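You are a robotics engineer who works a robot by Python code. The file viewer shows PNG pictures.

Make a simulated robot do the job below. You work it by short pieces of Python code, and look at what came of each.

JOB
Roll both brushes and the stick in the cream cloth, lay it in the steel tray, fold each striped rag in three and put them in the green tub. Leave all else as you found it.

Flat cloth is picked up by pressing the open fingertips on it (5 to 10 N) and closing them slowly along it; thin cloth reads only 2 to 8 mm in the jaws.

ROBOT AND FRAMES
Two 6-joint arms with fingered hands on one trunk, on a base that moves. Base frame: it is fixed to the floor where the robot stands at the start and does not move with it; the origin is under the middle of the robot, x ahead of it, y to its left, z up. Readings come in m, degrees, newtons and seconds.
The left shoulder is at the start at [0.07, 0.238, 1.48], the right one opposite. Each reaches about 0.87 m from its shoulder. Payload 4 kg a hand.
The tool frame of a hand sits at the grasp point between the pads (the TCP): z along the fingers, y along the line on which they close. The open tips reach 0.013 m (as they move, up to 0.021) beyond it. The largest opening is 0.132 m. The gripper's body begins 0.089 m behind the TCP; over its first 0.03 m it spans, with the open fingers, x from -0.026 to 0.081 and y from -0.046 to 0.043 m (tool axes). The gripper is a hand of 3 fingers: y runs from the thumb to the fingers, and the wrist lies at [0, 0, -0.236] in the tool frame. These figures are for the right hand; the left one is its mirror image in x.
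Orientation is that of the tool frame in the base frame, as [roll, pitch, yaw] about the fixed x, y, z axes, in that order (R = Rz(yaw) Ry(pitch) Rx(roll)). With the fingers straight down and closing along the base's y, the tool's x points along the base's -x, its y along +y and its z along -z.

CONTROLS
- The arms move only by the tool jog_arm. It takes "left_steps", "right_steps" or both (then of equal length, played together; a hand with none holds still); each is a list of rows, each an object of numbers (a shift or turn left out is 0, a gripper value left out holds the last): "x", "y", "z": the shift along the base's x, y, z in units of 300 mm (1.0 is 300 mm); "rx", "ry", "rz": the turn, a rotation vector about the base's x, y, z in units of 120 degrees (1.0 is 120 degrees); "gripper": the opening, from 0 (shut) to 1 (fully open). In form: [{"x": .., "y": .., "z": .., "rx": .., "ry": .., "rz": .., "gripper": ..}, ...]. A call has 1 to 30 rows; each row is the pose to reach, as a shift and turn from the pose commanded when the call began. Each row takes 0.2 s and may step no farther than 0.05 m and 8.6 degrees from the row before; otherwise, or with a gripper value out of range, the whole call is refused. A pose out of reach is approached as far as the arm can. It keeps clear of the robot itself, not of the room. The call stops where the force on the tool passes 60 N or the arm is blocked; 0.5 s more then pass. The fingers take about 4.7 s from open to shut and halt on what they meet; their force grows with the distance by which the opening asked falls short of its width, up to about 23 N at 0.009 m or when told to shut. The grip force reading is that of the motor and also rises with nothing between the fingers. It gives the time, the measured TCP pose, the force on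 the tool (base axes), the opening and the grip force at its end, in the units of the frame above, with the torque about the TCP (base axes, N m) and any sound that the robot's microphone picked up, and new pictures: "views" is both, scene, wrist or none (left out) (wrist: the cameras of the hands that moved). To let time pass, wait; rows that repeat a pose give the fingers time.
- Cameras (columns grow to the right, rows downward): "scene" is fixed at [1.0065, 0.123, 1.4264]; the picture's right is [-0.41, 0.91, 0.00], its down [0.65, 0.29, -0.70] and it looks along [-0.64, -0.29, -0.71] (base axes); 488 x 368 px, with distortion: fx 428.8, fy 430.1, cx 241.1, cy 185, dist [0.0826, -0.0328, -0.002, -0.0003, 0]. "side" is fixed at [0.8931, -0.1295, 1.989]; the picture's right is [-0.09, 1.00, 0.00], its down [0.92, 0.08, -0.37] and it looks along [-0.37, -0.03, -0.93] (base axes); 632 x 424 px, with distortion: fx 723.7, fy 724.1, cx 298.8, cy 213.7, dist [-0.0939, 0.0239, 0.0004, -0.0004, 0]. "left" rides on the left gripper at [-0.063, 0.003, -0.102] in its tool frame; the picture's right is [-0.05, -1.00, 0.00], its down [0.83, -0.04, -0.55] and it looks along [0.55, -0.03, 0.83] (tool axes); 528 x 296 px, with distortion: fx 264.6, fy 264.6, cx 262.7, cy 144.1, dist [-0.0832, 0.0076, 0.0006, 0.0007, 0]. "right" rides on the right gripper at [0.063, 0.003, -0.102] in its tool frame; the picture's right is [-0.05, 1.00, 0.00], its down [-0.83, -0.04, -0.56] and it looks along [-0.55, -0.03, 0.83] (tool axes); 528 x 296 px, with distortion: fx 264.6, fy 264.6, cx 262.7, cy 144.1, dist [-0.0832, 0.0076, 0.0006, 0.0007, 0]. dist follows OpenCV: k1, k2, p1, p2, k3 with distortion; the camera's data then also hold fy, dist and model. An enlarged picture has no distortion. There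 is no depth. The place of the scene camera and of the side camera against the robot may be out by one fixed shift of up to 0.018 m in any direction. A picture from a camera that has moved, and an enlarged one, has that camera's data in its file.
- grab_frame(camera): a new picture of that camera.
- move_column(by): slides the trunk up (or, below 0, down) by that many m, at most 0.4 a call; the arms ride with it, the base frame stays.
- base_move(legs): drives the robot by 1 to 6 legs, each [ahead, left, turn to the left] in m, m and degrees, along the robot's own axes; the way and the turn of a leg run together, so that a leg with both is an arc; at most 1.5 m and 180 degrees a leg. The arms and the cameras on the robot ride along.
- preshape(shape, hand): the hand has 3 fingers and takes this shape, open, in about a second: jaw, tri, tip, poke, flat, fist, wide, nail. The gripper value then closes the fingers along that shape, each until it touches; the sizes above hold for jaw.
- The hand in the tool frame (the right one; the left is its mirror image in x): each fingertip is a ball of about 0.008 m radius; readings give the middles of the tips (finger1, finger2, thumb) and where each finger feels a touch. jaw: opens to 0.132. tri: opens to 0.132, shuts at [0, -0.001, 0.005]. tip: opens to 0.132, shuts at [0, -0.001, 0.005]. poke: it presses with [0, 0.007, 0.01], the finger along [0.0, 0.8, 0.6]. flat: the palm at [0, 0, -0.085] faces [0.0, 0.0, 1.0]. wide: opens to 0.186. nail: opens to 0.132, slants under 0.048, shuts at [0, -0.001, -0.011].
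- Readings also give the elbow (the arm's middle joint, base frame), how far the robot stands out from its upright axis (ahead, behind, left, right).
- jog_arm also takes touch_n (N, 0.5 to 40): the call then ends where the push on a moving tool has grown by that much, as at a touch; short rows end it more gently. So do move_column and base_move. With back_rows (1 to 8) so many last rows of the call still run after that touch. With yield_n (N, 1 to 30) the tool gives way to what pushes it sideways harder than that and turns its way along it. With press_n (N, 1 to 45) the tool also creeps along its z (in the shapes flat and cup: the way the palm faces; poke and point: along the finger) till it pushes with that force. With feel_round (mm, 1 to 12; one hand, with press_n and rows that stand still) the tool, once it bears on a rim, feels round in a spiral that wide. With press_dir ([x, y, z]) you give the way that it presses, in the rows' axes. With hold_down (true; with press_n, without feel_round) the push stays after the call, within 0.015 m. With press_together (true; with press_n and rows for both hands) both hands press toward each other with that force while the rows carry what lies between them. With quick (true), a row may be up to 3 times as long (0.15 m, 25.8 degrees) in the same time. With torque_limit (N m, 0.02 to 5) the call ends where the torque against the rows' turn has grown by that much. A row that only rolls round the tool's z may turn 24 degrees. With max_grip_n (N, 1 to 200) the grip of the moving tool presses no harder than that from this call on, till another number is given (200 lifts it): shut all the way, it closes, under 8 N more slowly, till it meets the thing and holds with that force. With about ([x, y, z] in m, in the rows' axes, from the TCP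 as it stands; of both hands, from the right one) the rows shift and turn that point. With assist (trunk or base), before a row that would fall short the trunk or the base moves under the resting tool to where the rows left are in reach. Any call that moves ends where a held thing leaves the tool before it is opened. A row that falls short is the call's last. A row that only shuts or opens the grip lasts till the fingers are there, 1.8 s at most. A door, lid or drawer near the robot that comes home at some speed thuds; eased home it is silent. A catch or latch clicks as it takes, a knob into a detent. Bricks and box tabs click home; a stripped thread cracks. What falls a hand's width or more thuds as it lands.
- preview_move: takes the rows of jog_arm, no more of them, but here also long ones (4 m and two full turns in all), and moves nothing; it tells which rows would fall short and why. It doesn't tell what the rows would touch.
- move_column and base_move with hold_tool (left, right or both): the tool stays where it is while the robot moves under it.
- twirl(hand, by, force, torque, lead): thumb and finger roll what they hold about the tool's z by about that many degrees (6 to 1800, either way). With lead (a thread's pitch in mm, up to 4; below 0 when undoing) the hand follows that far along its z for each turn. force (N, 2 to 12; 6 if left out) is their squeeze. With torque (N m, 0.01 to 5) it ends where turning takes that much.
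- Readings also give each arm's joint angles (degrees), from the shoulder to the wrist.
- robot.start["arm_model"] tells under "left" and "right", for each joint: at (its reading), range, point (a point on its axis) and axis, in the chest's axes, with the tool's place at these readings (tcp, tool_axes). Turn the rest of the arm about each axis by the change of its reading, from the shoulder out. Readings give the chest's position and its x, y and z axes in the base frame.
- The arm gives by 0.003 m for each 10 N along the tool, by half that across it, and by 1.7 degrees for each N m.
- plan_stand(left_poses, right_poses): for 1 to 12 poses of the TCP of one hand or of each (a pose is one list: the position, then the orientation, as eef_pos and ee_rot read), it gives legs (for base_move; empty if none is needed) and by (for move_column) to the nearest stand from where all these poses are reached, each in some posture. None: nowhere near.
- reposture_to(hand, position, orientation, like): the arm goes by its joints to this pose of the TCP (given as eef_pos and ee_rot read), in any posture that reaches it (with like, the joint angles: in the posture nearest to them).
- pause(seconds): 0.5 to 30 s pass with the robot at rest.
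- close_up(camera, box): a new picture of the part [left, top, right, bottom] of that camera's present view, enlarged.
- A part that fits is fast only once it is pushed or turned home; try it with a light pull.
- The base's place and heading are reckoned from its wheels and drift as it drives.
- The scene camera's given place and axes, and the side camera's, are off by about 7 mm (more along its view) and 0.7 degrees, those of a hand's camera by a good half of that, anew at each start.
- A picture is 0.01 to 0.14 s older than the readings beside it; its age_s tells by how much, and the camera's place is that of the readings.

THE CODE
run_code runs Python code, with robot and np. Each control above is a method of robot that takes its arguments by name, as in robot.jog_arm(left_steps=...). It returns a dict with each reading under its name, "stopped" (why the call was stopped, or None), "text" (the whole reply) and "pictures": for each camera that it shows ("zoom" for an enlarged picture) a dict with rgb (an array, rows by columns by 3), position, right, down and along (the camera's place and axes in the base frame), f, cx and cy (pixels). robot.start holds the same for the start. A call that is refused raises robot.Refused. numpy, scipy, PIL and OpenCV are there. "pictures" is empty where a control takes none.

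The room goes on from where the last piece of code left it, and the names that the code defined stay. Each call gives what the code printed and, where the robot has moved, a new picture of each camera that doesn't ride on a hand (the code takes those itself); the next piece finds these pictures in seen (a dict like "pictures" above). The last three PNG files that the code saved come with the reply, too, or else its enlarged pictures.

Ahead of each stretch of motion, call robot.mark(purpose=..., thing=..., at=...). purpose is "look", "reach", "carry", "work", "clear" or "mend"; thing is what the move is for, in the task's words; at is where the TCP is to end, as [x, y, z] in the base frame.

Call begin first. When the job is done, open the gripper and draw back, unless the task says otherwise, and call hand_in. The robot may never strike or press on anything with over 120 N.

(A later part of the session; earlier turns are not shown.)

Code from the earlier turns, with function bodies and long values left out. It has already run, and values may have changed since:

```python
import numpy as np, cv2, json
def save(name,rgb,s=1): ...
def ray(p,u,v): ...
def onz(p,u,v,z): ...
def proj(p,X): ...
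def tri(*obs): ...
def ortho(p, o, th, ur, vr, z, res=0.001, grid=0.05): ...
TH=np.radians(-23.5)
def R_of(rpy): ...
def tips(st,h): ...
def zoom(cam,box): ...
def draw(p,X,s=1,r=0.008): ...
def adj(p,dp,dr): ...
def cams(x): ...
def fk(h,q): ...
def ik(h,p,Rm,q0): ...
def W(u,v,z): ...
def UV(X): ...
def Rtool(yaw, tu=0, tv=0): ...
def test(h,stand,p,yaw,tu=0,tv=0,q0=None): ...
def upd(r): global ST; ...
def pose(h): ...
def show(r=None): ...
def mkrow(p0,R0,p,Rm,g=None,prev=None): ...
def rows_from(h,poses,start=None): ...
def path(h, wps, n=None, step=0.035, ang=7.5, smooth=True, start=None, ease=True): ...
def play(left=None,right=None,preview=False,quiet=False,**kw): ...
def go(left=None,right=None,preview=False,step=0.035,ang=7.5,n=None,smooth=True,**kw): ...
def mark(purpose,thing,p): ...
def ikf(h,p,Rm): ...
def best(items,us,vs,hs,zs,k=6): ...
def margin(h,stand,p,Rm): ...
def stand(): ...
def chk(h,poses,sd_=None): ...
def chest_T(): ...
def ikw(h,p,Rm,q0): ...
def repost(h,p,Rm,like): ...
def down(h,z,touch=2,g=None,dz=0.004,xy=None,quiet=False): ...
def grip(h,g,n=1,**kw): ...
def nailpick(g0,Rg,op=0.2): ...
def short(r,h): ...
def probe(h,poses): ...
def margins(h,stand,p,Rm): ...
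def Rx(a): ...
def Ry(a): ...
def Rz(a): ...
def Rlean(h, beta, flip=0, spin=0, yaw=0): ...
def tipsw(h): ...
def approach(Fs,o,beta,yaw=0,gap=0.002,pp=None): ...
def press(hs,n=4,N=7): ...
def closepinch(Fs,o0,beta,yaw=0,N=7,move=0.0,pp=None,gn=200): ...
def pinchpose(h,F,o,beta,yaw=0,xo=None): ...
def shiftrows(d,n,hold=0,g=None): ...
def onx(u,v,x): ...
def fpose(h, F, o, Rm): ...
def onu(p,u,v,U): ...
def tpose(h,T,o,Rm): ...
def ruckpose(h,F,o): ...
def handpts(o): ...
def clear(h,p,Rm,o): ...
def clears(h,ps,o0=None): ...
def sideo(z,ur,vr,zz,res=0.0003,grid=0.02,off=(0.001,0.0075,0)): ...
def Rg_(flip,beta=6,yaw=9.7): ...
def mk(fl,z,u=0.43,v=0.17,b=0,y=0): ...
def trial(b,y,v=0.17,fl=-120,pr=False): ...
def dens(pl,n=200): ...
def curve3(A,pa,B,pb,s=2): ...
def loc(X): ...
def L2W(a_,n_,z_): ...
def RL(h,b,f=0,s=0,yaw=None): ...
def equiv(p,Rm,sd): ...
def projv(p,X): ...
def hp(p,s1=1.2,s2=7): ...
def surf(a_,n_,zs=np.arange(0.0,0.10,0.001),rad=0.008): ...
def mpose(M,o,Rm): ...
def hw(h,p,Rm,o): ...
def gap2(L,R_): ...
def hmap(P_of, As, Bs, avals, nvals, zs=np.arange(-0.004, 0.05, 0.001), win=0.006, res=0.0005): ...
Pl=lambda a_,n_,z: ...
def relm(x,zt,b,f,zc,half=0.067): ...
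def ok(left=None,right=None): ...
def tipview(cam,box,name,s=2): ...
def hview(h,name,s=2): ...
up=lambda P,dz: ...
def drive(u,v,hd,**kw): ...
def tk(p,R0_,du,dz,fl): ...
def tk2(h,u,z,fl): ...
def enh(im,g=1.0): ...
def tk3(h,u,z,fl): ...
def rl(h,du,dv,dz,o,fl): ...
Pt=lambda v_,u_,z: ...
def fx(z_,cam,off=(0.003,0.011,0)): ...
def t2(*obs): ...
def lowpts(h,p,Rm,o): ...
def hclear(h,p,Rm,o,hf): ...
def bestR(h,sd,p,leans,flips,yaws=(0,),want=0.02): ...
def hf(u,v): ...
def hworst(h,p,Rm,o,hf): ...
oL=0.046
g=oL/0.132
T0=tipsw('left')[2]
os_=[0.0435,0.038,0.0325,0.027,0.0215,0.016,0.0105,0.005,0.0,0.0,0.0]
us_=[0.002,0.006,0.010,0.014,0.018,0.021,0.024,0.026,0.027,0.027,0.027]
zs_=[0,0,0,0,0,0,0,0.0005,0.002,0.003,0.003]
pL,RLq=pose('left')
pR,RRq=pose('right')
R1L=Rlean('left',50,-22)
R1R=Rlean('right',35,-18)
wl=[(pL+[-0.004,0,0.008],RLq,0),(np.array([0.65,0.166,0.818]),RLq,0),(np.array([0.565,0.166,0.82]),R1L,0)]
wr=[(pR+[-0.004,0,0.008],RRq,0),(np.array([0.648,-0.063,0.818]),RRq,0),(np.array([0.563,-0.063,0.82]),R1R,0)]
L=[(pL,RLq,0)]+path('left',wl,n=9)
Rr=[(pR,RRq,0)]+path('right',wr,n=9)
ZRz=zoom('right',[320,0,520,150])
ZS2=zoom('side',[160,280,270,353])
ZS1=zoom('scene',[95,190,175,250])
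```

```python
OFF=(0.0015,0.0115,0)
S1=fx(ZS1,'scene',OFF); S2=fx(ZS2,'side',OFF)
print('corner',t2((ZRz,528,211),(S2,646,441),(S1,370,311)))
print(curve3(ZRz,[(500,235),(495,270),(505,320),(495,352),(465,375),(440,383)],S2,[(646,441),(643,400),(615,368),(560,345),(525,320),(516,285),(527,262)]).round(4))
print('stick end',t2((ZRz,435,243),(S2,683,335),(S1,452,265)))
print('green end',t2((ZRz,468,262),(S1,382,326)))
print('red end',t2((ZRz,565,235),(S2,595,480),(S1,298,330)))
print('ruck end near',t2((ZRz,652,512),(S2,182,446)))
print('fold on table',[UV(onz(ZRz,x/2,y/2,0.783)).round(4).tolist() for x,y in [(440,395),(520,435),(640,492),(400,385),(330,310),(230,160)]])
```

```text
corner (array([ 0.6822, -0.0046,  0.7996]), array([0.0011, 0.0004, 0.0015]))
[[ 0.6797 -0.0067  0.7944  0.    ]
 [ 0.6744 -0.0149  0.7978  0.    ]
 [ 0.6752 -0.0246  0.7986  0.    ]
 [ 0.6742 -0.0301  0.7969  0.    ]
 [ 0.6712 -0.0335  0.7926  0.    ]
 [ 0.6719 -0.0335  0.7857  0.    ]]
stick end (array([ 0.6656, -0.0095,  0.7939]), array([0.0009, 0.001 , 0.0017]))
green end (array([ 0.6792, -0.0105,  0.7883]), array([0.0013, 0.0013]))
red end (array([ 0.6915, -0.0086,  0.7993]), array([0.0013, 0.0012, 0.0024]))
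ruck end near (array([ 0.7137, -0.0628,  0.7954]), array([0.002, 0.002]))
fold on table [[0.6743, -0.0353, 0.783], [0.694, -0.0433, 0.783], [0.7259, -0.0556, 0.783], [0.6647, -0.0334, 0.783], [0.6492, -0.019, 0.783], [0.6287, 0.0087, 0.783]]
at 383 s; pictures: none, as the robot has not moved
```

```python
mark('mend','cream cloth (front right corner)',(0.672,-0.033,0.795))
RmR=Rlean('right',42,-9); oR=0.034
pr=fpose('right',(0.703,-0.039,0.795),oR,RmR)
print((pr+np.array([[0.012,0.008+oR/2,0.005],[-0.012,0.008+oR/2,0.005],[0,-0.009-oR/2,0.004]])@RmR.T).round(3).tolist())
Rr=path('right',[(np.array([0.62,-0.055,0.835]),RmR,oR/0.132),(pr+[0,-0.006,0.028],RmR,oR/0.132),(pr,RmR,oR/0.132)],n=9)
print(chk('right',Rr))
assert ok(None,Rr)
r=play(right=Rr,quiet=True)
pR,RRq=pose('right')
r=play(right=[(pR+[0,0,-d],RRq,oR/0.132) for d in (0.002,0.004,0.0055,0.007,0.0085)],touch_n=2.5)
print(tipsw('right'))
ZR=hview('right','b.png')
ZS2=zoom('side',[160,280,270,353]); save('c.png',enh(ZS2['rgb']),2)
```

```text
[[0.7, -0.021, 0.811], [0.703, -0.039, 0.795], [0.651, -0.031, 0.796]]
(0.056, 'far', 8)
left uvz [0.5653 0.1658 0.8196] z [ 0.24 -0.77 -0.6 ] y [0.93 0.   0.37] open 0.0 gf 6.7 F [2.3 0.5 2.6] q [1.8, 12.3, 0.0, 96.1, 63.0, -79.8, -10.2]
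right uvz [ 0.6761 -0.0336  0.7988] z [ 0.12  0.67 -0.73] y [0.99 0.   0.16] open 0.0332 gf 0.0 F [-0.8 -1.   1.8] q [28.3, -0.5, 0.0, 63.8, 41.7, -84.4, -4.8]
t 387.2 stopped stopped in row 4 (right hand): the force on the tool changed by as much as was asked; the commanded pose now lies on the row's line, as far along as the tool got chest [0.083 0.041 1.26 ] base [0.0912, 0.0031, -23.5]
  | right_touch: [-, -, [-0.0047, -0.0296, 0.0147]]
  | right joints allow a turn about the tool's z of: [170.0, -160.0]
  | stopped in row 4 (right hand): the force on the tool changed by as much as was asked; the commanded pose now lies on the row's line, as far along as the tool got
[[ 0.69959829 -0.02153974  0.80715917]
 [ 0.70200785 -0.03956898  0.79089171]
 [ 0.65062165 -0.03112276  0.7920531 ]]
at 387 s; pictures: scene, side, b.png, c.png
```

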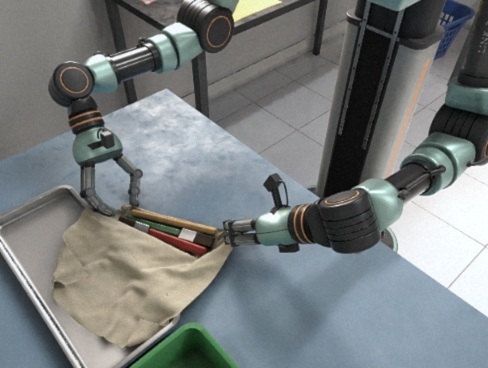

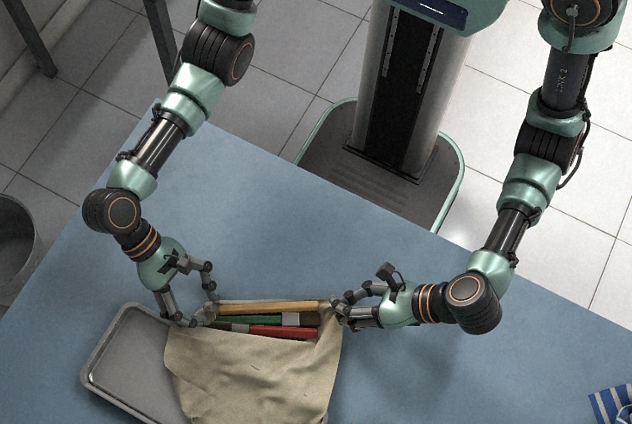

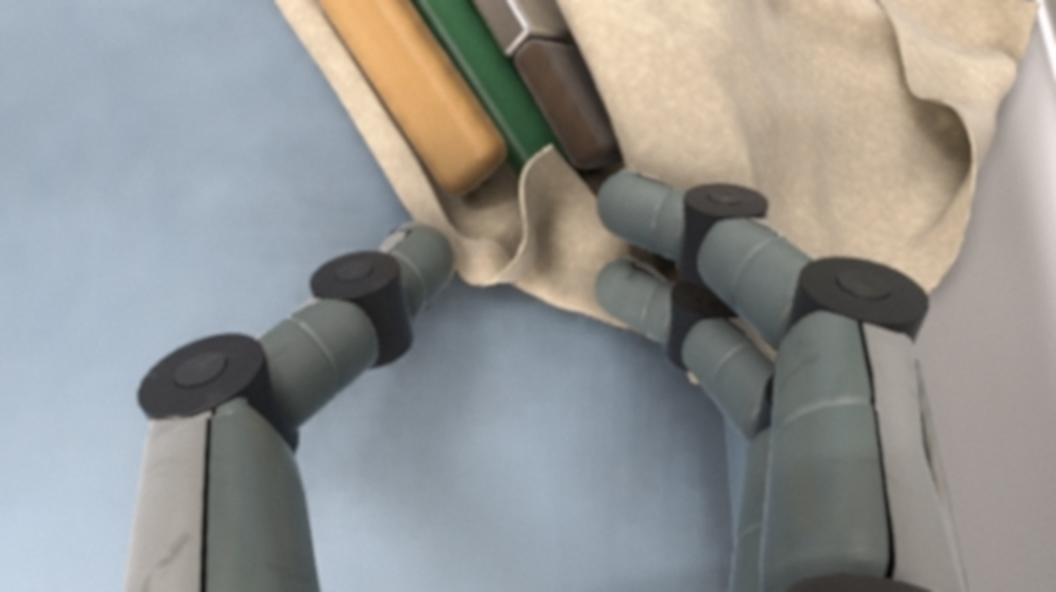

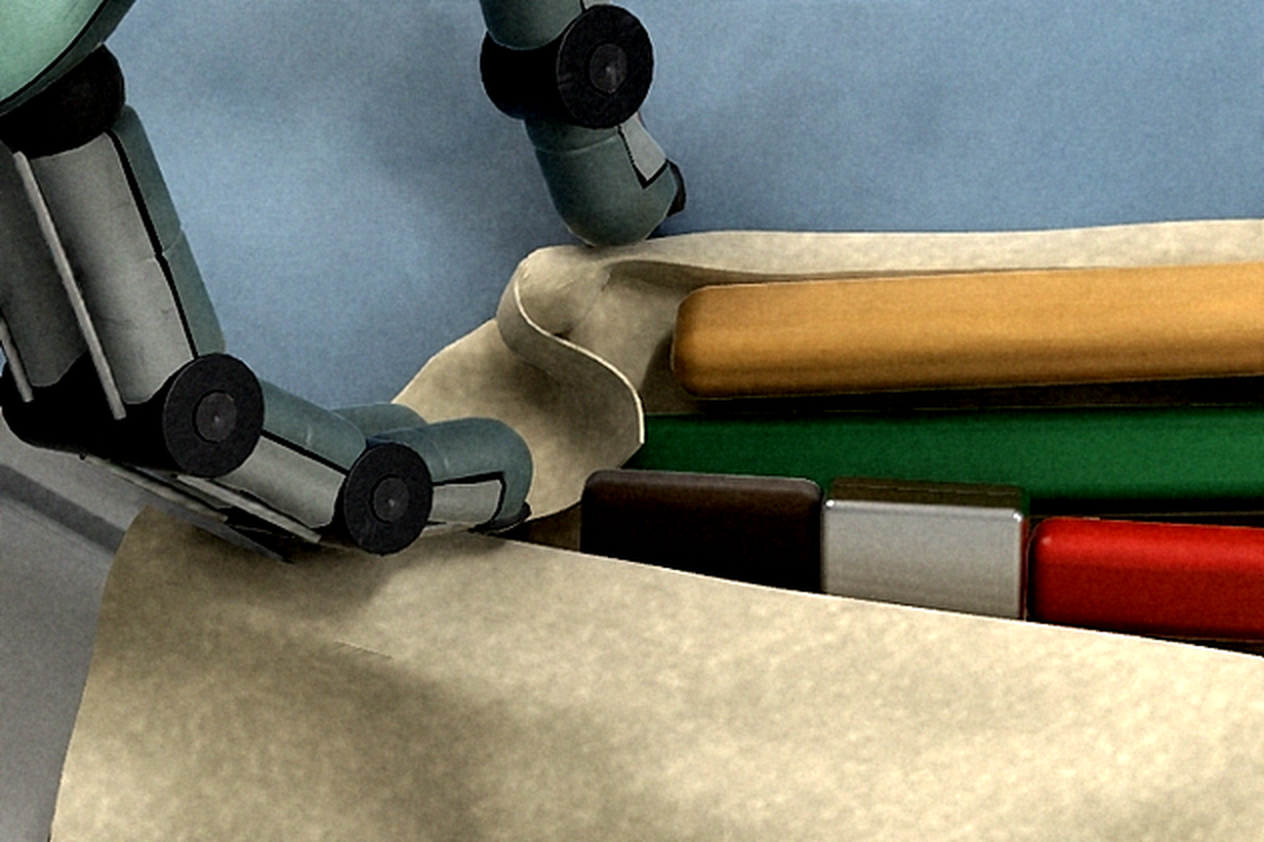

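```python
def lowpinch(h,T0,du,dv,b,o0,yaw=0,dzf=0.0023,n_end=3):
    # thumb slides from T0 by (du,dv) at constant height while shutting; the hand rocks so that the lower finger stays dzf under the thumb's centre
    os_=list(np.maximum(o0-0.0025-0.0055*np.arange(int(np.ceil((o0-0.0025)/0.0055))+1),0))+[0.0]*n_end; out=[]
    for oo in os_:
        k=1-oo/o0; f=-np.degrees(np.arcsin((0.012*np.sin(np.radians(b))+0.0007-dzf)/(0.017+oo)))
        Rm=Rz(yaw)@Rlean(h,b,f); out.append((tpose(h,np.array(T0)+Rz(yaw)@np.array([du*k,dv*k,0]),oo,Rm),Rm,0.0))
    return out
T0=tipsw('right')[2]
Rr=lowpinch('right',T0-[0,0,0.0002],0.011,0.002,42,0.033)
pe,Re,_=Rr[-1]
Rr+=[(pe+[-0.002,0,0.004],Re,0),(pe+[-0.006,0,0.009],Re,0),(pe+[-0.012,0,0.012],Re,0)]
print(chk('right',Rr))
if ok(None,Rr): r=play(right=Rr,max_grip_n=16)
ZR=hview('right','b.png')
ZS2=zoom('side',[160,280,270,353]); save('c.png',enh(ZS2['rgb']),2)
```

```text
(0.052, 'far', 0)
left uvz [0.5651 0.1658 0.8198] z [ 0.24 -0.77 -0.6 ] y [0.93 0.   0.37] open 0.0 gf 7.4 F [2.2 0.5 2.6] q [1.8, 12.3, 0.0, 96.1, 63.0, -79.8, -10.2]
right uvz [ 0.6568 -0.0317  0.8098] z [ 0.28  0.67 -0.69] y [0.93 0.   0.38] open 0.0 gf 6.8 F [-1.2 -0.8  0.4] q [16.8, -0.9, 0.0, 80.8, 42.0, -79.1, -9.8]
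t 390.1 stopped None chest [0.083 0.04  1.26 ] base [0.0912, 0.0031, -23.5]
  | right joints allow a turn about the tool's z of: [180.0, -160.0]
at 390 s; pictures: scene, side, b.png, c.png
```

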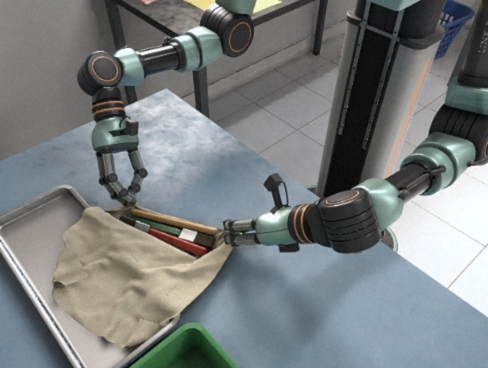

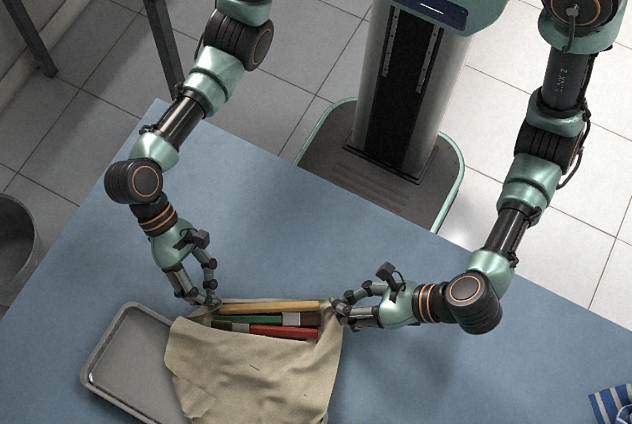

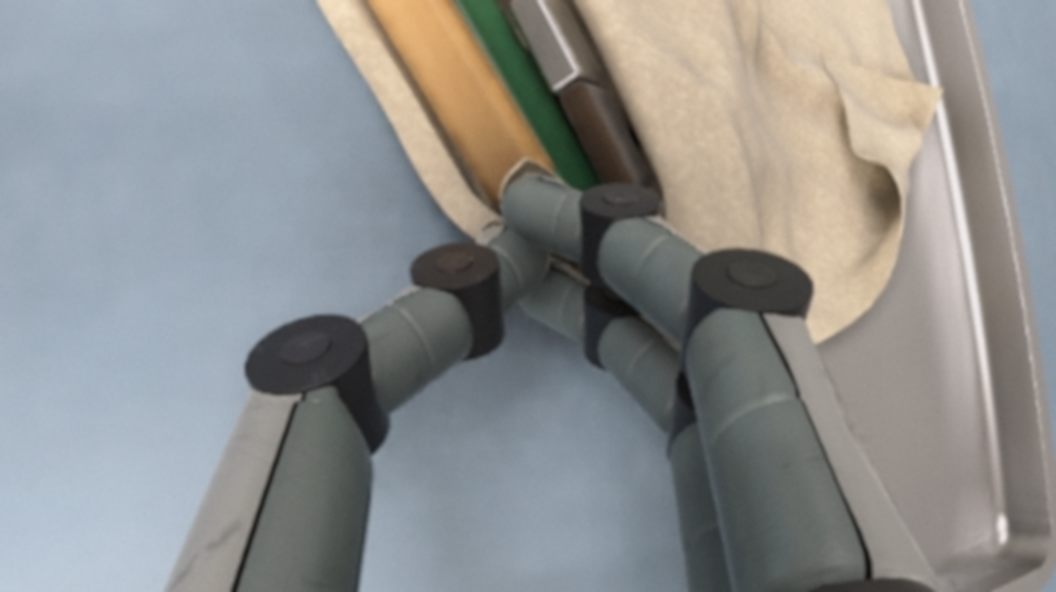

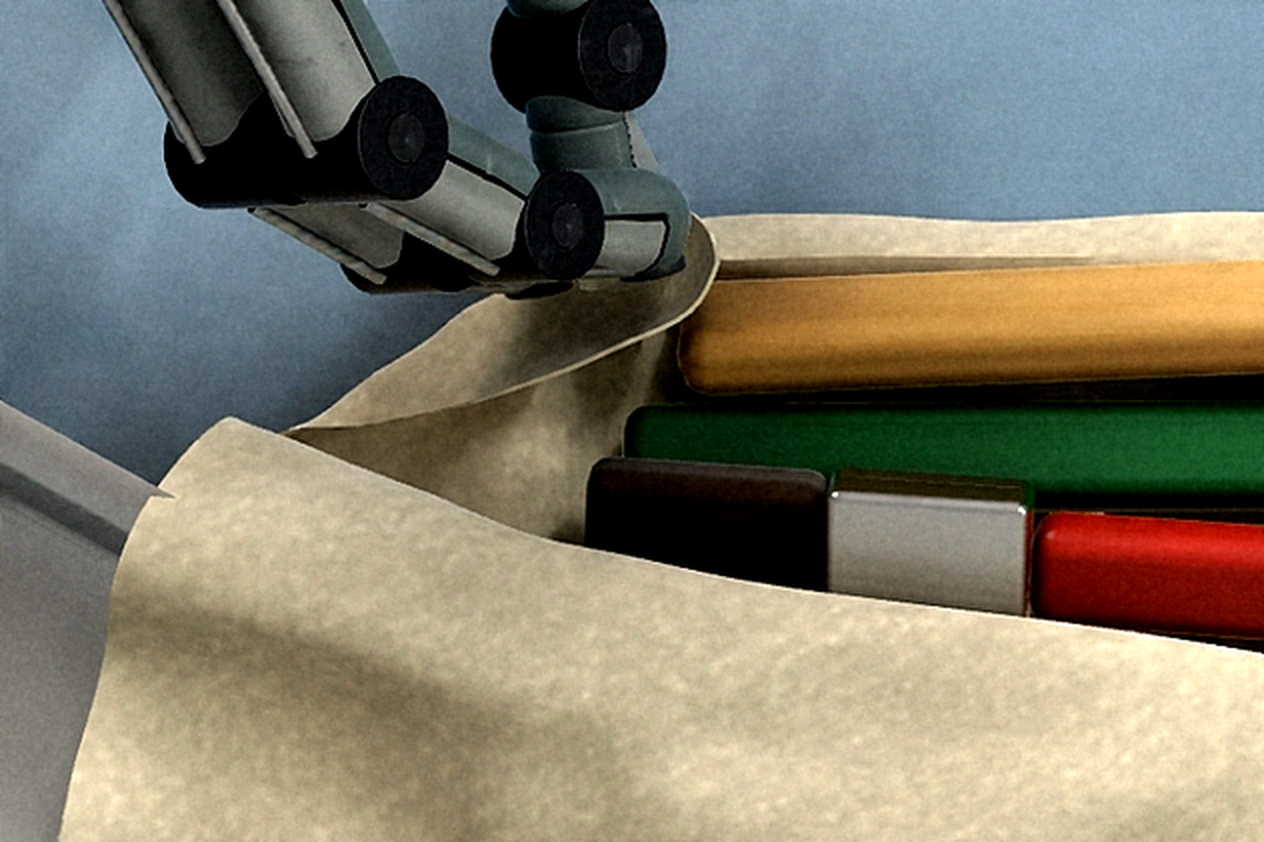

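```python
pL,RLq=pose('left'); pR,RRq=pose('right')
mark('work','cream cloth (bring the tools to its middle)',(0.565,0.166,0.86))
R1L=Rlean('left',48,-22); R1R=Rlean('right',42,-22)
def arcpt(a,r_,z): return np.array([pL[0]+r_*np.sin(np.radians(a)),pL[1]-r_*np.cos(np.radians(a)),z])
wr=[(arcpt(18,0.224,0.816),RRq,0),(arcpt(9,0.226,0.819),R1R,0),(arcpt(0,0.227,0.821),R1R,0)]
Rr=path('right',wr,n=8); L=[(pL,RLq,0)]*8
for dz in (0.005,0.012,0.02,0.028,0.035,0.039):
    L.append((pL+[0,0,dz],R1L,0)); Rr.append((arcpt(0,0.228,0.821+dz),R1R,0))
print(chk('left',L),chk('right',Rr))
if ok(L,Rr): r=play(left=L,right=Rr)
ZS1=zoom('scene',[80,150,280,310]); save('a.png',enh(ZS1['rgb']),2)
ZR=hview('right','b.png'); ZL=hview('left','c.png')
```

```text
(0.086, 'ring', 13) (0.063, 'abd', 0)
left uvz [0.5657 0.1655 0.8589] z [ 0.25 -0.74 -0.62] y [ 0.93 -0.    0.38] open 0.0 gf 6.8 F [2.3 0.3 2.5] q [2.4, 13.0, 0.0, 103.5, 60.9, -83.4, -3.1]
right uvz [ 0.5655 -0.0619  0.8599] z [ 0.28  0.67 -0.68] y [ 0.93 -0.    0.37] open 0.0 gf 7.5 F [-1.2 -0.4  0.3] q [1.8, 5.7, 0.0, 108.4, 47.6, -87.1, 0.2]
t 393.5 stopped None chest [0.083 0.04  1.26 ] base [0.0912, 0.0031, -23.5]
  | left joints allow a turn about the tool's z of: [170.0, -170.0]
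  | right joints allow a turn about the tool's z of: [170.0, -170.0]
at 394 s; pictures: scene, side, a.png, b.png, c.png
```

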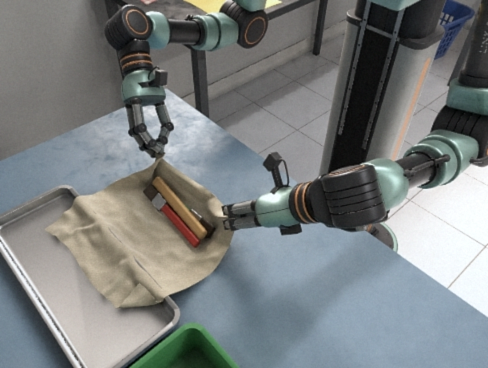

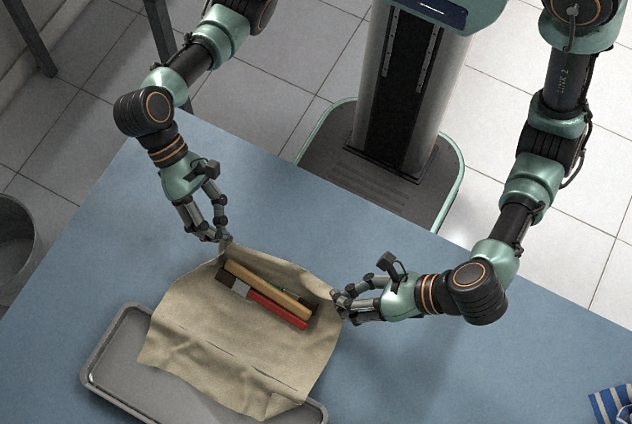

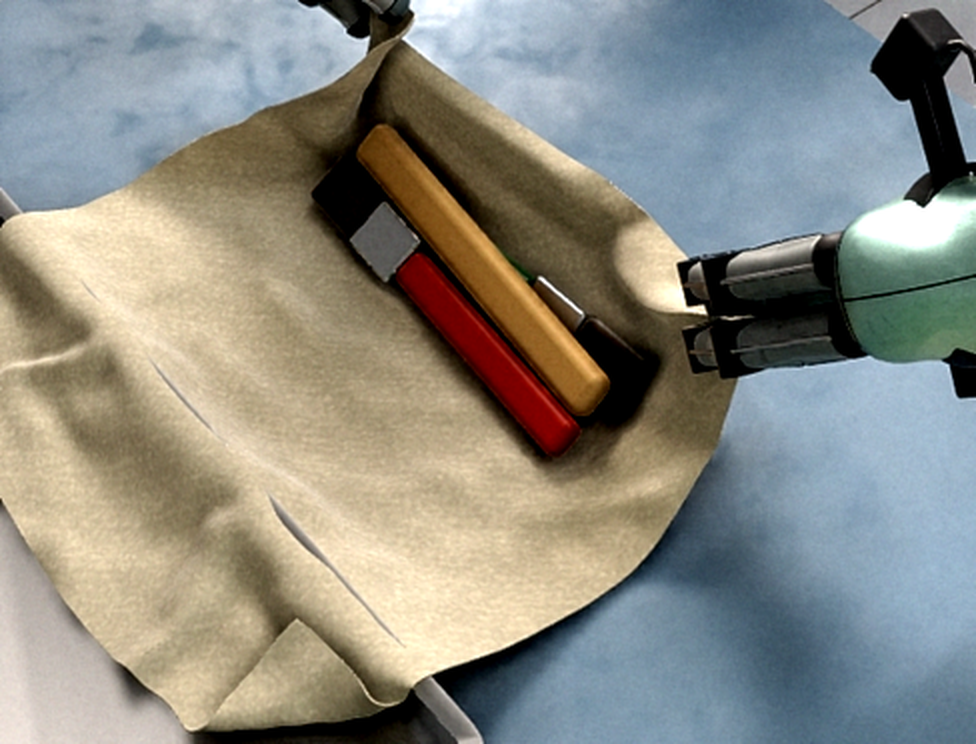

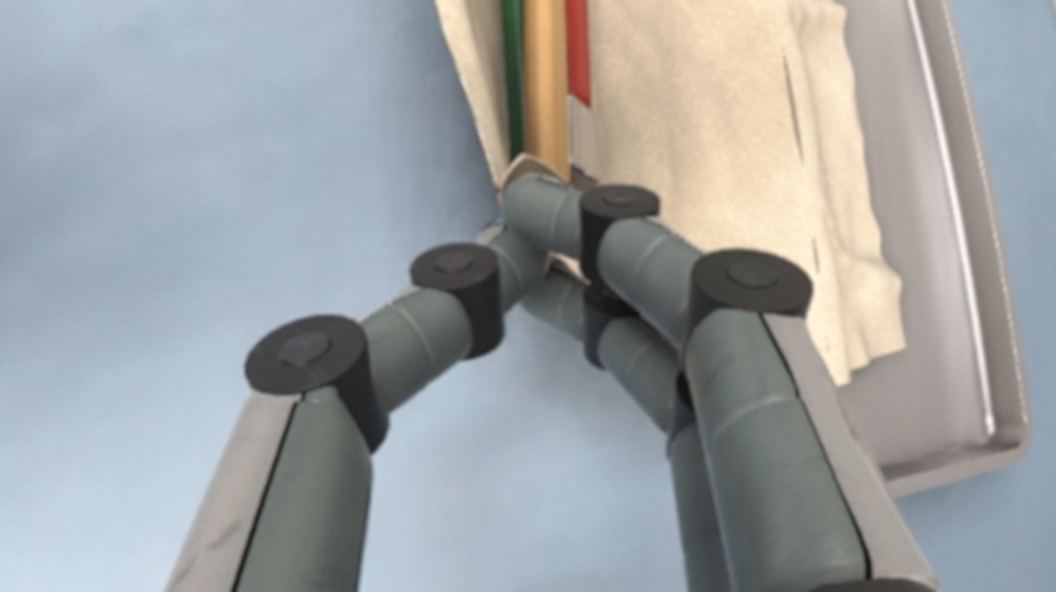

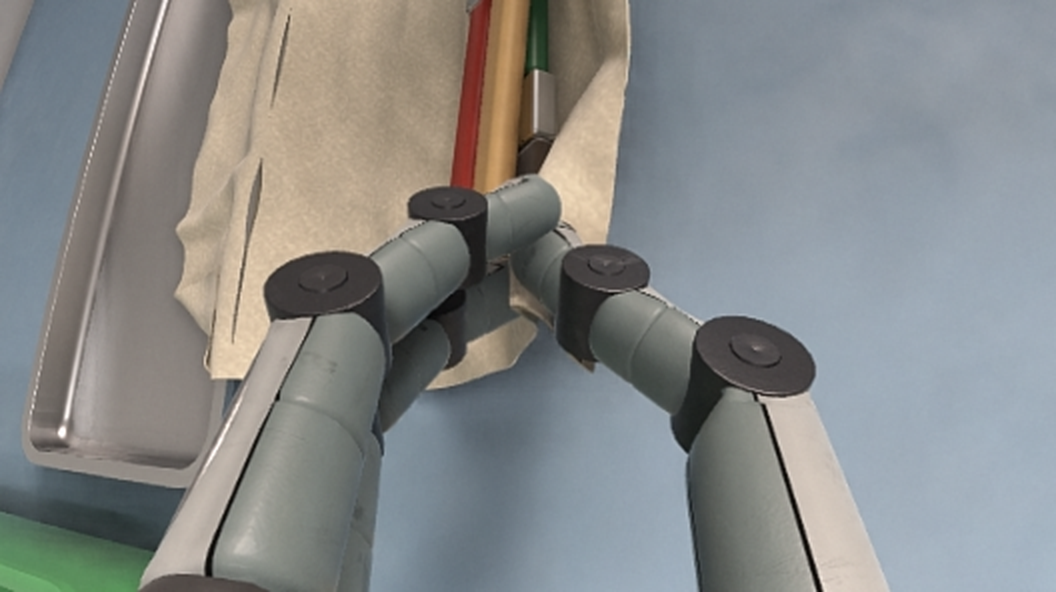

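```python
pL,RLq=pose('left'); pR,RRq=pose('right')
L=path('left',[(np.array([0.563,0.171,0.87]),RLq,0),(np.array([0.56,0.173,0.892]),RLq,0)],n=7)
Rr=path('right',[(np.array([0.563,-0.068,0.87]),RRq,0),(np.array([0.56,-0.070,0.892]),RRq,0)],n=7)
if ok(L,Rr): r=play(left=L,right=Rr)
ZS1=zoom('scene',[60,140,280,320]); save('a.png',enh(ZS1['rgb']),2)
ZS2=zoom('side',[130,215,400,424]); save('b.png',enh(ZS2['rgb']),2); ZL=hview('left','c.png')
```

```text
left uvz [0.5596 0.1733 0.8915] z [ 0.25 -0.74 -0.62] y [ 0.93 -0.    0.38] open 0.0 gf 7.5 F [ 2.2 -0.1  2.4] q [2.6, 16.5, 0.0, 108.8, 63.7, -85.2, 2.2]
right uvz [ 0.5596 -0.0701  0.8923] z [ 0.28  0.67 -0.69] y [ 0.93 -0.    0.37] open 0.0 gf 7.3 F [-1.3 -0.3  0.5] q [2.5, 8.5, 0.0, 113.5, 50.1, -90.3, 5.2]
t 395.5 stopped None chest [0.083 0.04  1.26 ] base [0.0912, 0.0031, -23.5]
  | left joints allow a turn about the tool's z of: [170.0, -170.0]
  | right joints allow a turn about the tool's z of: [160.0, -170.0]
at 396 s; pictures: scene, side, a.png, b.png, c.png
```

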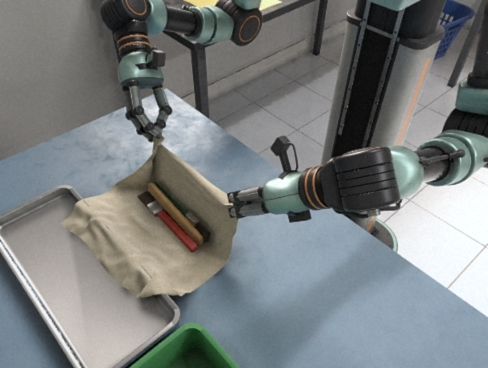

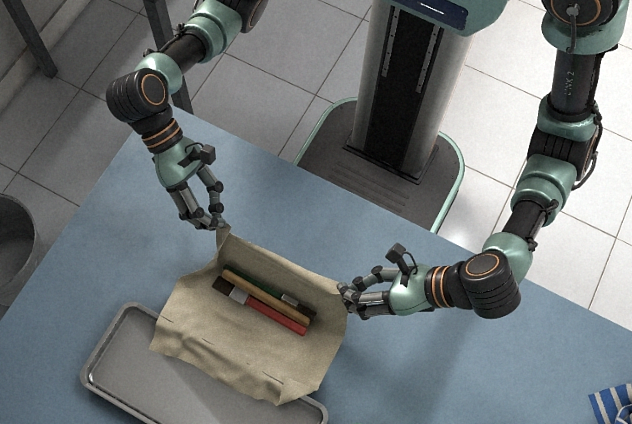

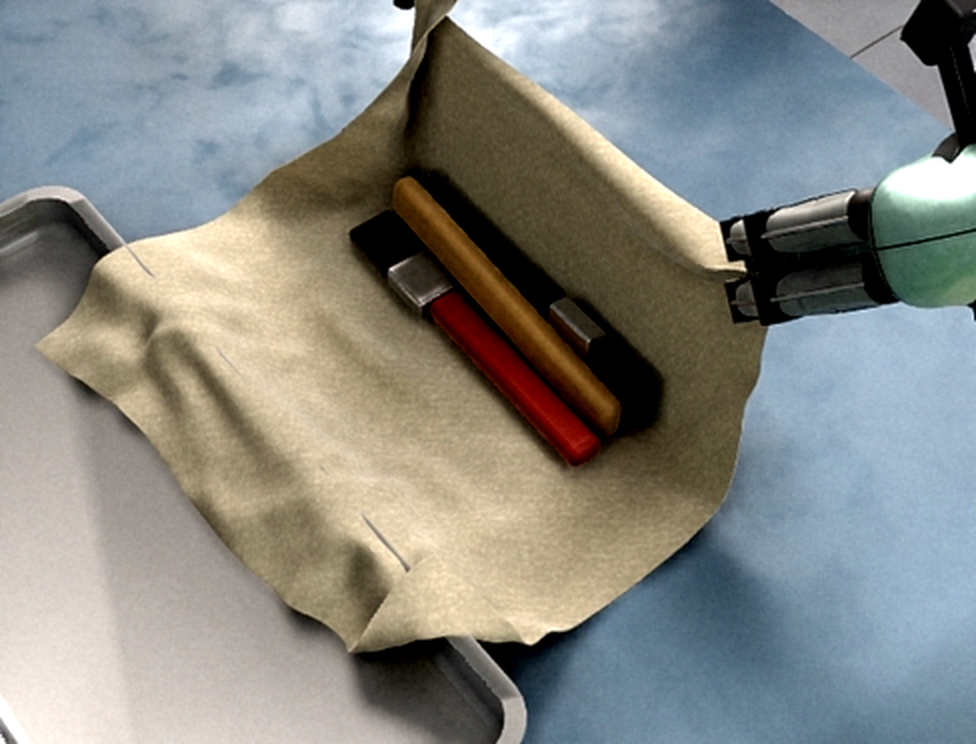

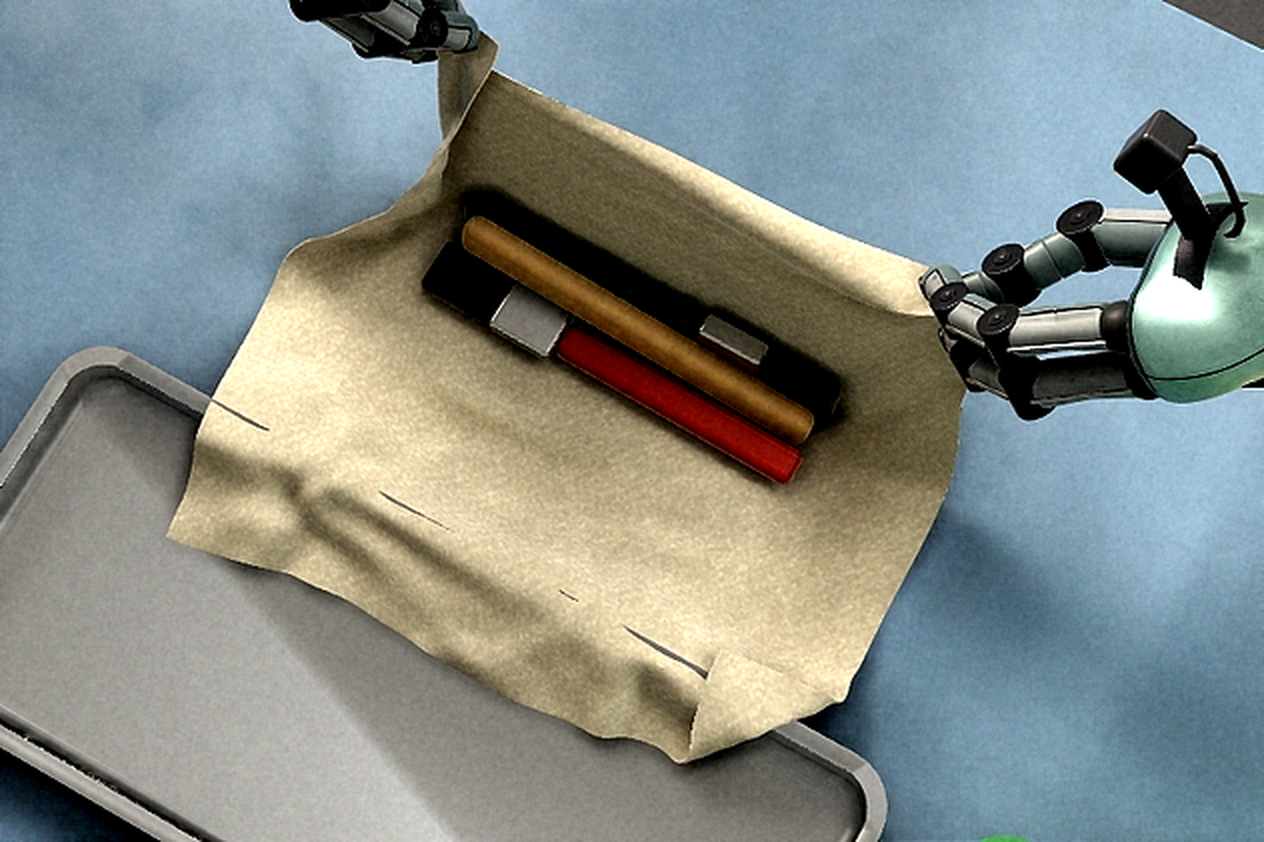

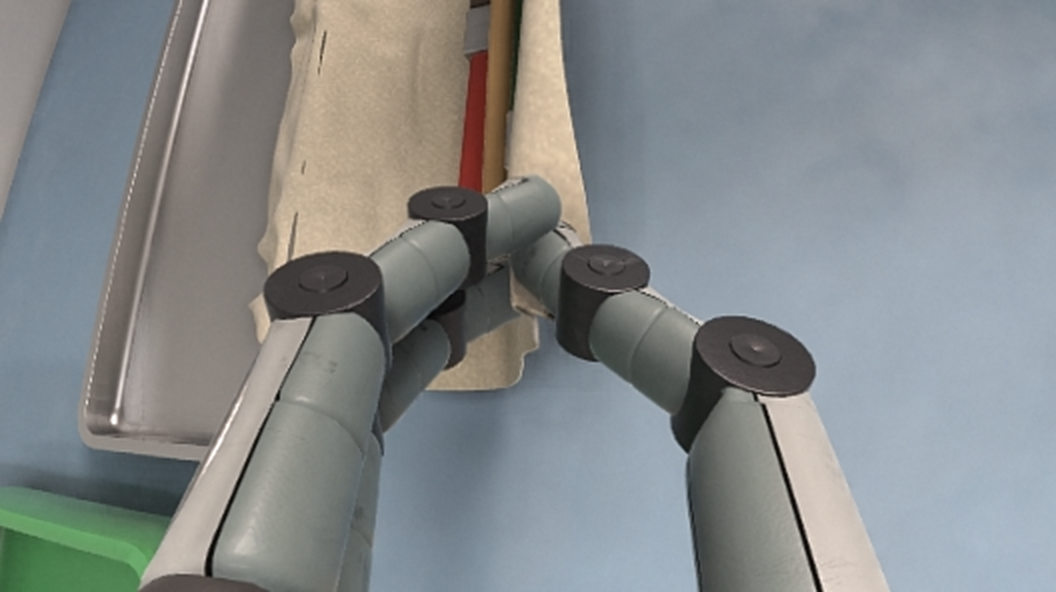

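```python
S1=fx(ZS1,'scene',OFF); S2=fx(ZS2,'side',OFF)
for nm,a,b in [('red L far',(578,463),(783,482)),('red R far',(352,238),(423,287)),('stick L',(612,418),(805,420)),('stick R',(403,186),(470,228)),('green L near',(660,378),(840,380)),('ferrule g',(571,298),(708,316)),
  ('far R corner',(37,347),(167,537)),('far L fold',(355,652),(685,763)),('dogear tip',(437,560),(718,655)),('far L2',(535,645),(845,700)),('right edge',(270,172),(298,245))]:
    print(nm,t2((S1,*a),(S2,*b)))
im=ortho(S2,[0,0],TH,(0.52,0.82),(-0.14,0.24),0.79,res=0.0004,grid=0.02); save('a.png',im,1)
```

```text
red L far (array([0.6351, 0.1344, 0.7825]), array([0.0005, 0.0005]))
red R far (array([ 0.6355, -0.0418,  0.7852]), array([0.0002, 0.0002]))
stick L (array([0.6104, 0.1302, 0.7896]), array([0.0012, 0.0012]))
stick R (array([ 0.6087, -0.0313,  0.8103]), array([0.0002, 0.0002]))
green L near (array([0.5904, 0.1373, 0.806 ]), array([0.0006, 0.0006]))
ferrule g (array([0.5923, 0.076 , 0.8076]), array([0.0011, 0.0011]))
far R corner (array([ 0.7787, -0.0795,  0.786 ]), array([0.0003, 0.0003]))
far L fold (array([0.7572, 0.1548, 0.7941]), array([0.0007, 0.0007]))
dogear tip (array([0.7134, 0.1469, 0.8028]), array([0.0006, 0.0006]))
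far L2 (array([0.7043, 0.1997, 0.795 ]), array([0.0001, 0.0001]))
right edge (array([ 0.6467, -0.0951,  0.7977]), array([0.0006, 0.0006]))
at 396 s; pictures: a.png
```

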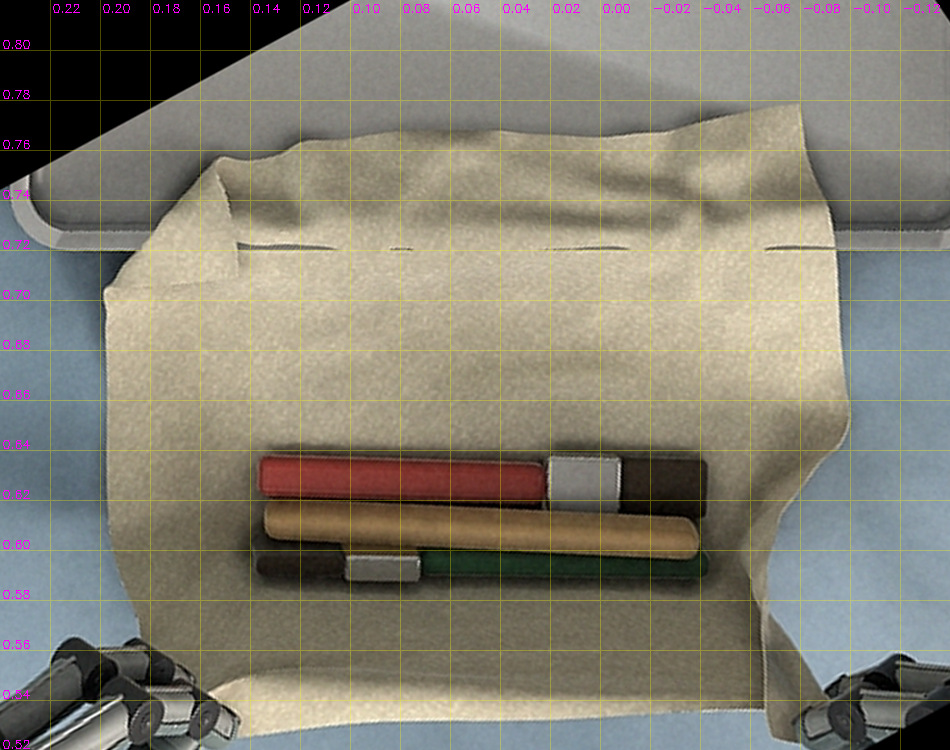

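```python
pL,RLq=pose('left'); pR,RRq=pose('right')
mark('work','cream cloth (first turn over the tools)',(0.655,0.173,0.805))
def both(wps,vl,vr,n,g=0,bl=None,br=None,start=None):
    # wps: (u,z,lean,flip)
    o=[]
    for h,v_,b_ in (('left',vl,bl),('right',vr,br)):
        w=[(np.array([u_,v_,z_]),Rlean(h,b if b_ is None else b_,f),g) for u_,z_,b,f in wps]
        o.append(path(h,w,n=n,start=None if start is None else start[h]))
    return o
L,Rr=both([(0.60,0.888,42,-8),(0.638,0.855,39,4),(0.657,0.808,37,14)],0.173,-0.070,11)
def hf(u,v):
    z=np.full_like(u,0.781)
    z=np.where((u>0.588)&(u<0.64)&(v<0.139)&(v>-0.044),0.812,z)
    z=np.where((u>0.70)&(u<0.737)&(v<0.232)&(v>-0.15),0.806,z)
    z=np.where((u>0.731)&(v>0.26),0.85,z); return z
print([round(hclear('left',p,R_,0.0,hf)*1000) for p,R_,g_ in L],hclear('left',L[-1][0],L[-1][1],0.028,hf),hclear('right',Rr[-1][0],Rr[-1][1],0.028,hf))
print(chk('left',L),chk('right',Rr))
if ok(L,Rr): r=play(left=L,right=Rr)
ZS1=zoom('scene',[60,140,280,320]); save('a.png',enh(ZS1['rgb']),2)
ZS2=zoom('side',[130,215,400,424]); save('b.png',enh(ZS2['rgb']),2); ZL=hview('left','c.png')
```

```text
[92, 90, 89, 87, 80, 71, 59, 46, 30, 15, 5] -0.004692949838711047 -0.004692949838711047
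(0.014, 'far', 10) (0.015, 'far', 10)
left uvz [0.6578 0.1727 0.8081] z [-0.2  -0.6  -0.78] y [ 0.97  0.   -0.25] open 0.0 gf 7.0 F [1.4 0.2 2.8] q [42.5, 3.5, 0.0, 43.7, 39.3, -99.7, 4.1]
right uvz [ 0.6579 -0.0703  0.807 ] z [-0.19  0.6  -0.78] y [ 0.97  0.   -0.24] open 0.0 gf 7.1 F [-0.7 -0.9  1.6] q [41.7, 1.6, 0.0, 45.0, 38.3, -99.0, 5.5]
t 398.4 stopped None chest [0.085 0.04  1.26 ] base [0.0912, 0.0031, -23.5]
  | left joints allow a turn about the tool's z of: [170.0, -160.0]
  | right joints allow a turn about the tool's z of: [160.0, -170.0]
at 398 s; pictures: scene, side, a.png, b.png, c.png
```

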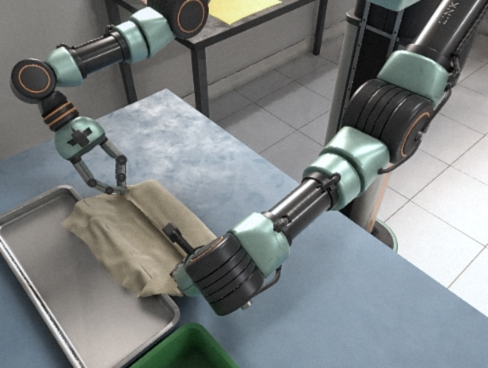

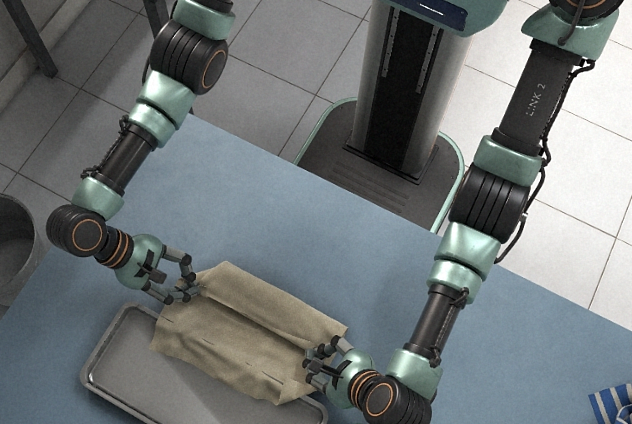

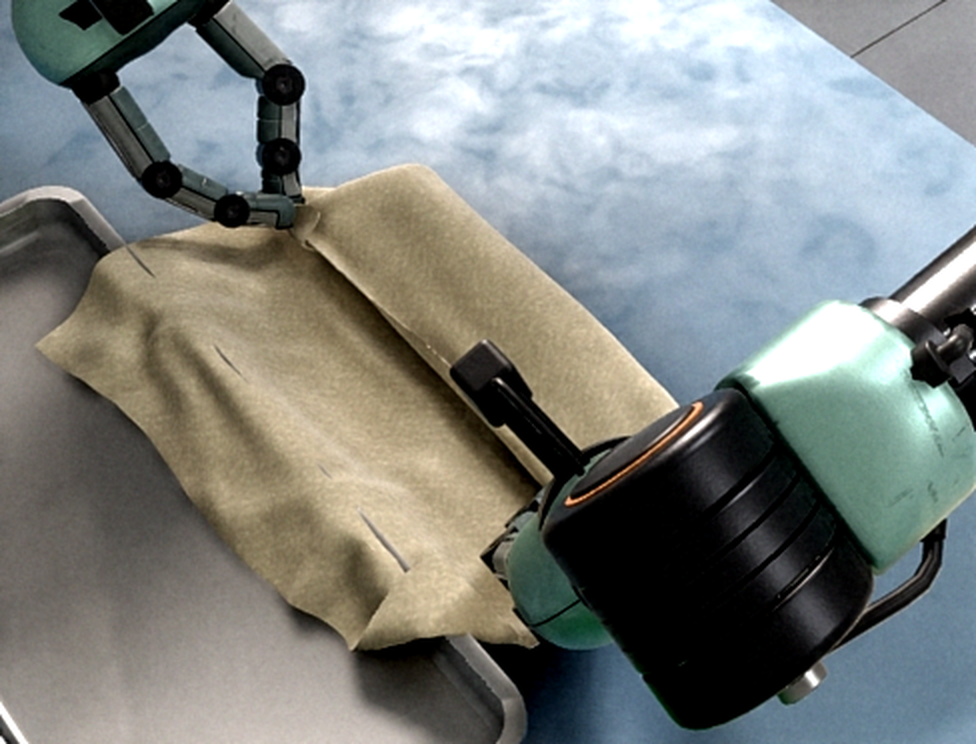

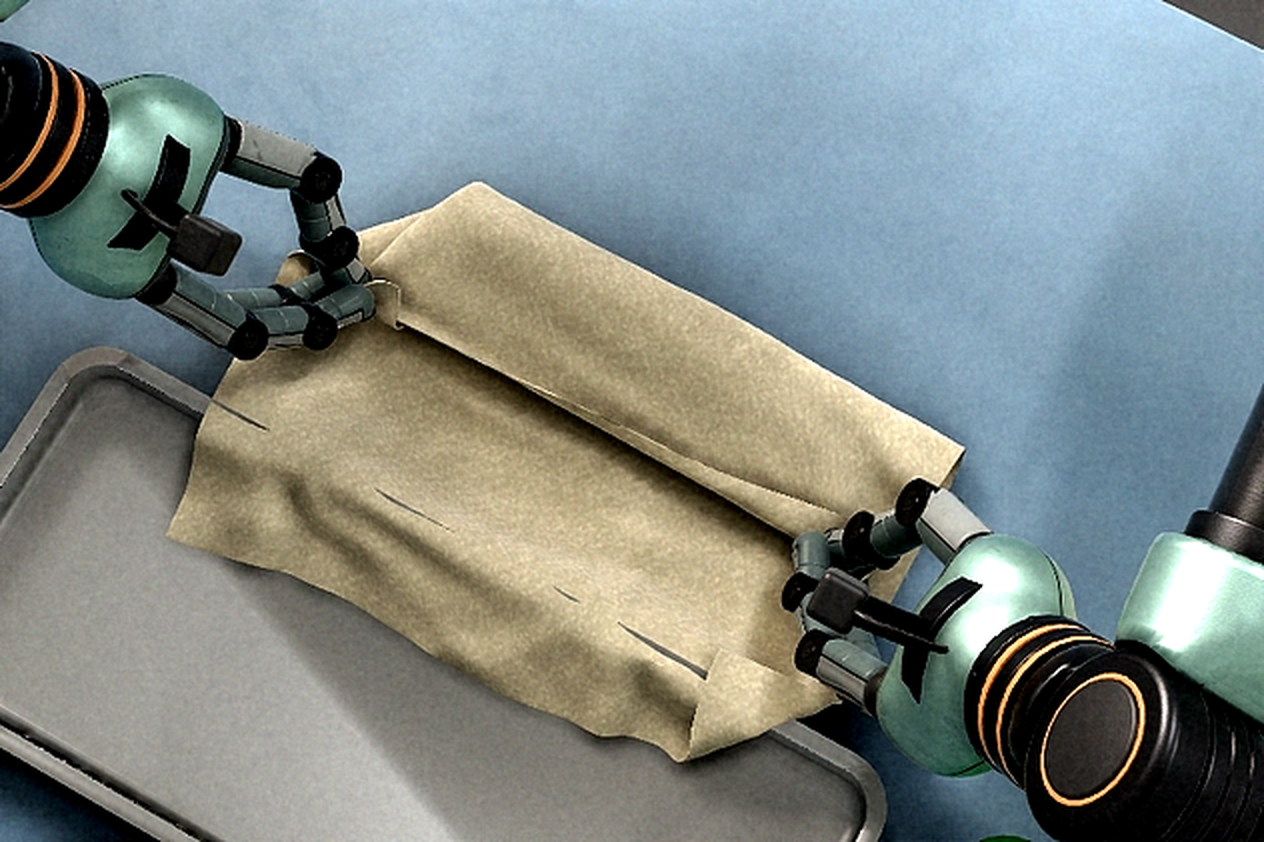

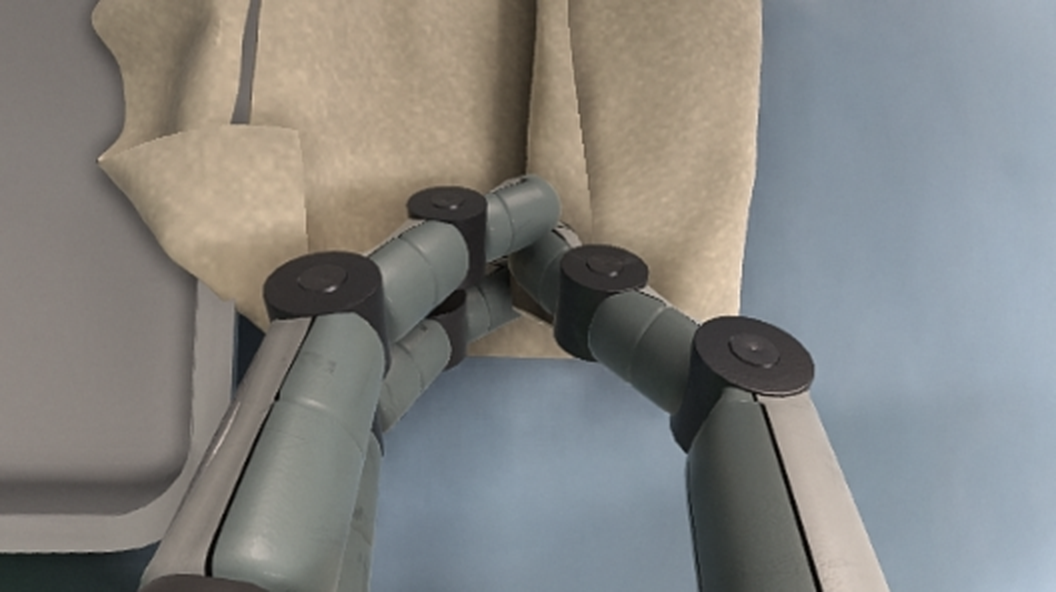

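```python
S2=fx(ZS2,'side',OFF)
im=ortho(S2,[0,0],TH,(0.52,0.82),(-0.14,0.24),0.795,res=0.0004,grid=0.02); save('a.png',im,1)
ZR=hview('right','b.png')
z=zoom('side',[175,245,265,310]); save('c.png',enh(z['rgb']),2)
```

```text
at 398 s; pictures: a.png, b.png, c.png
```

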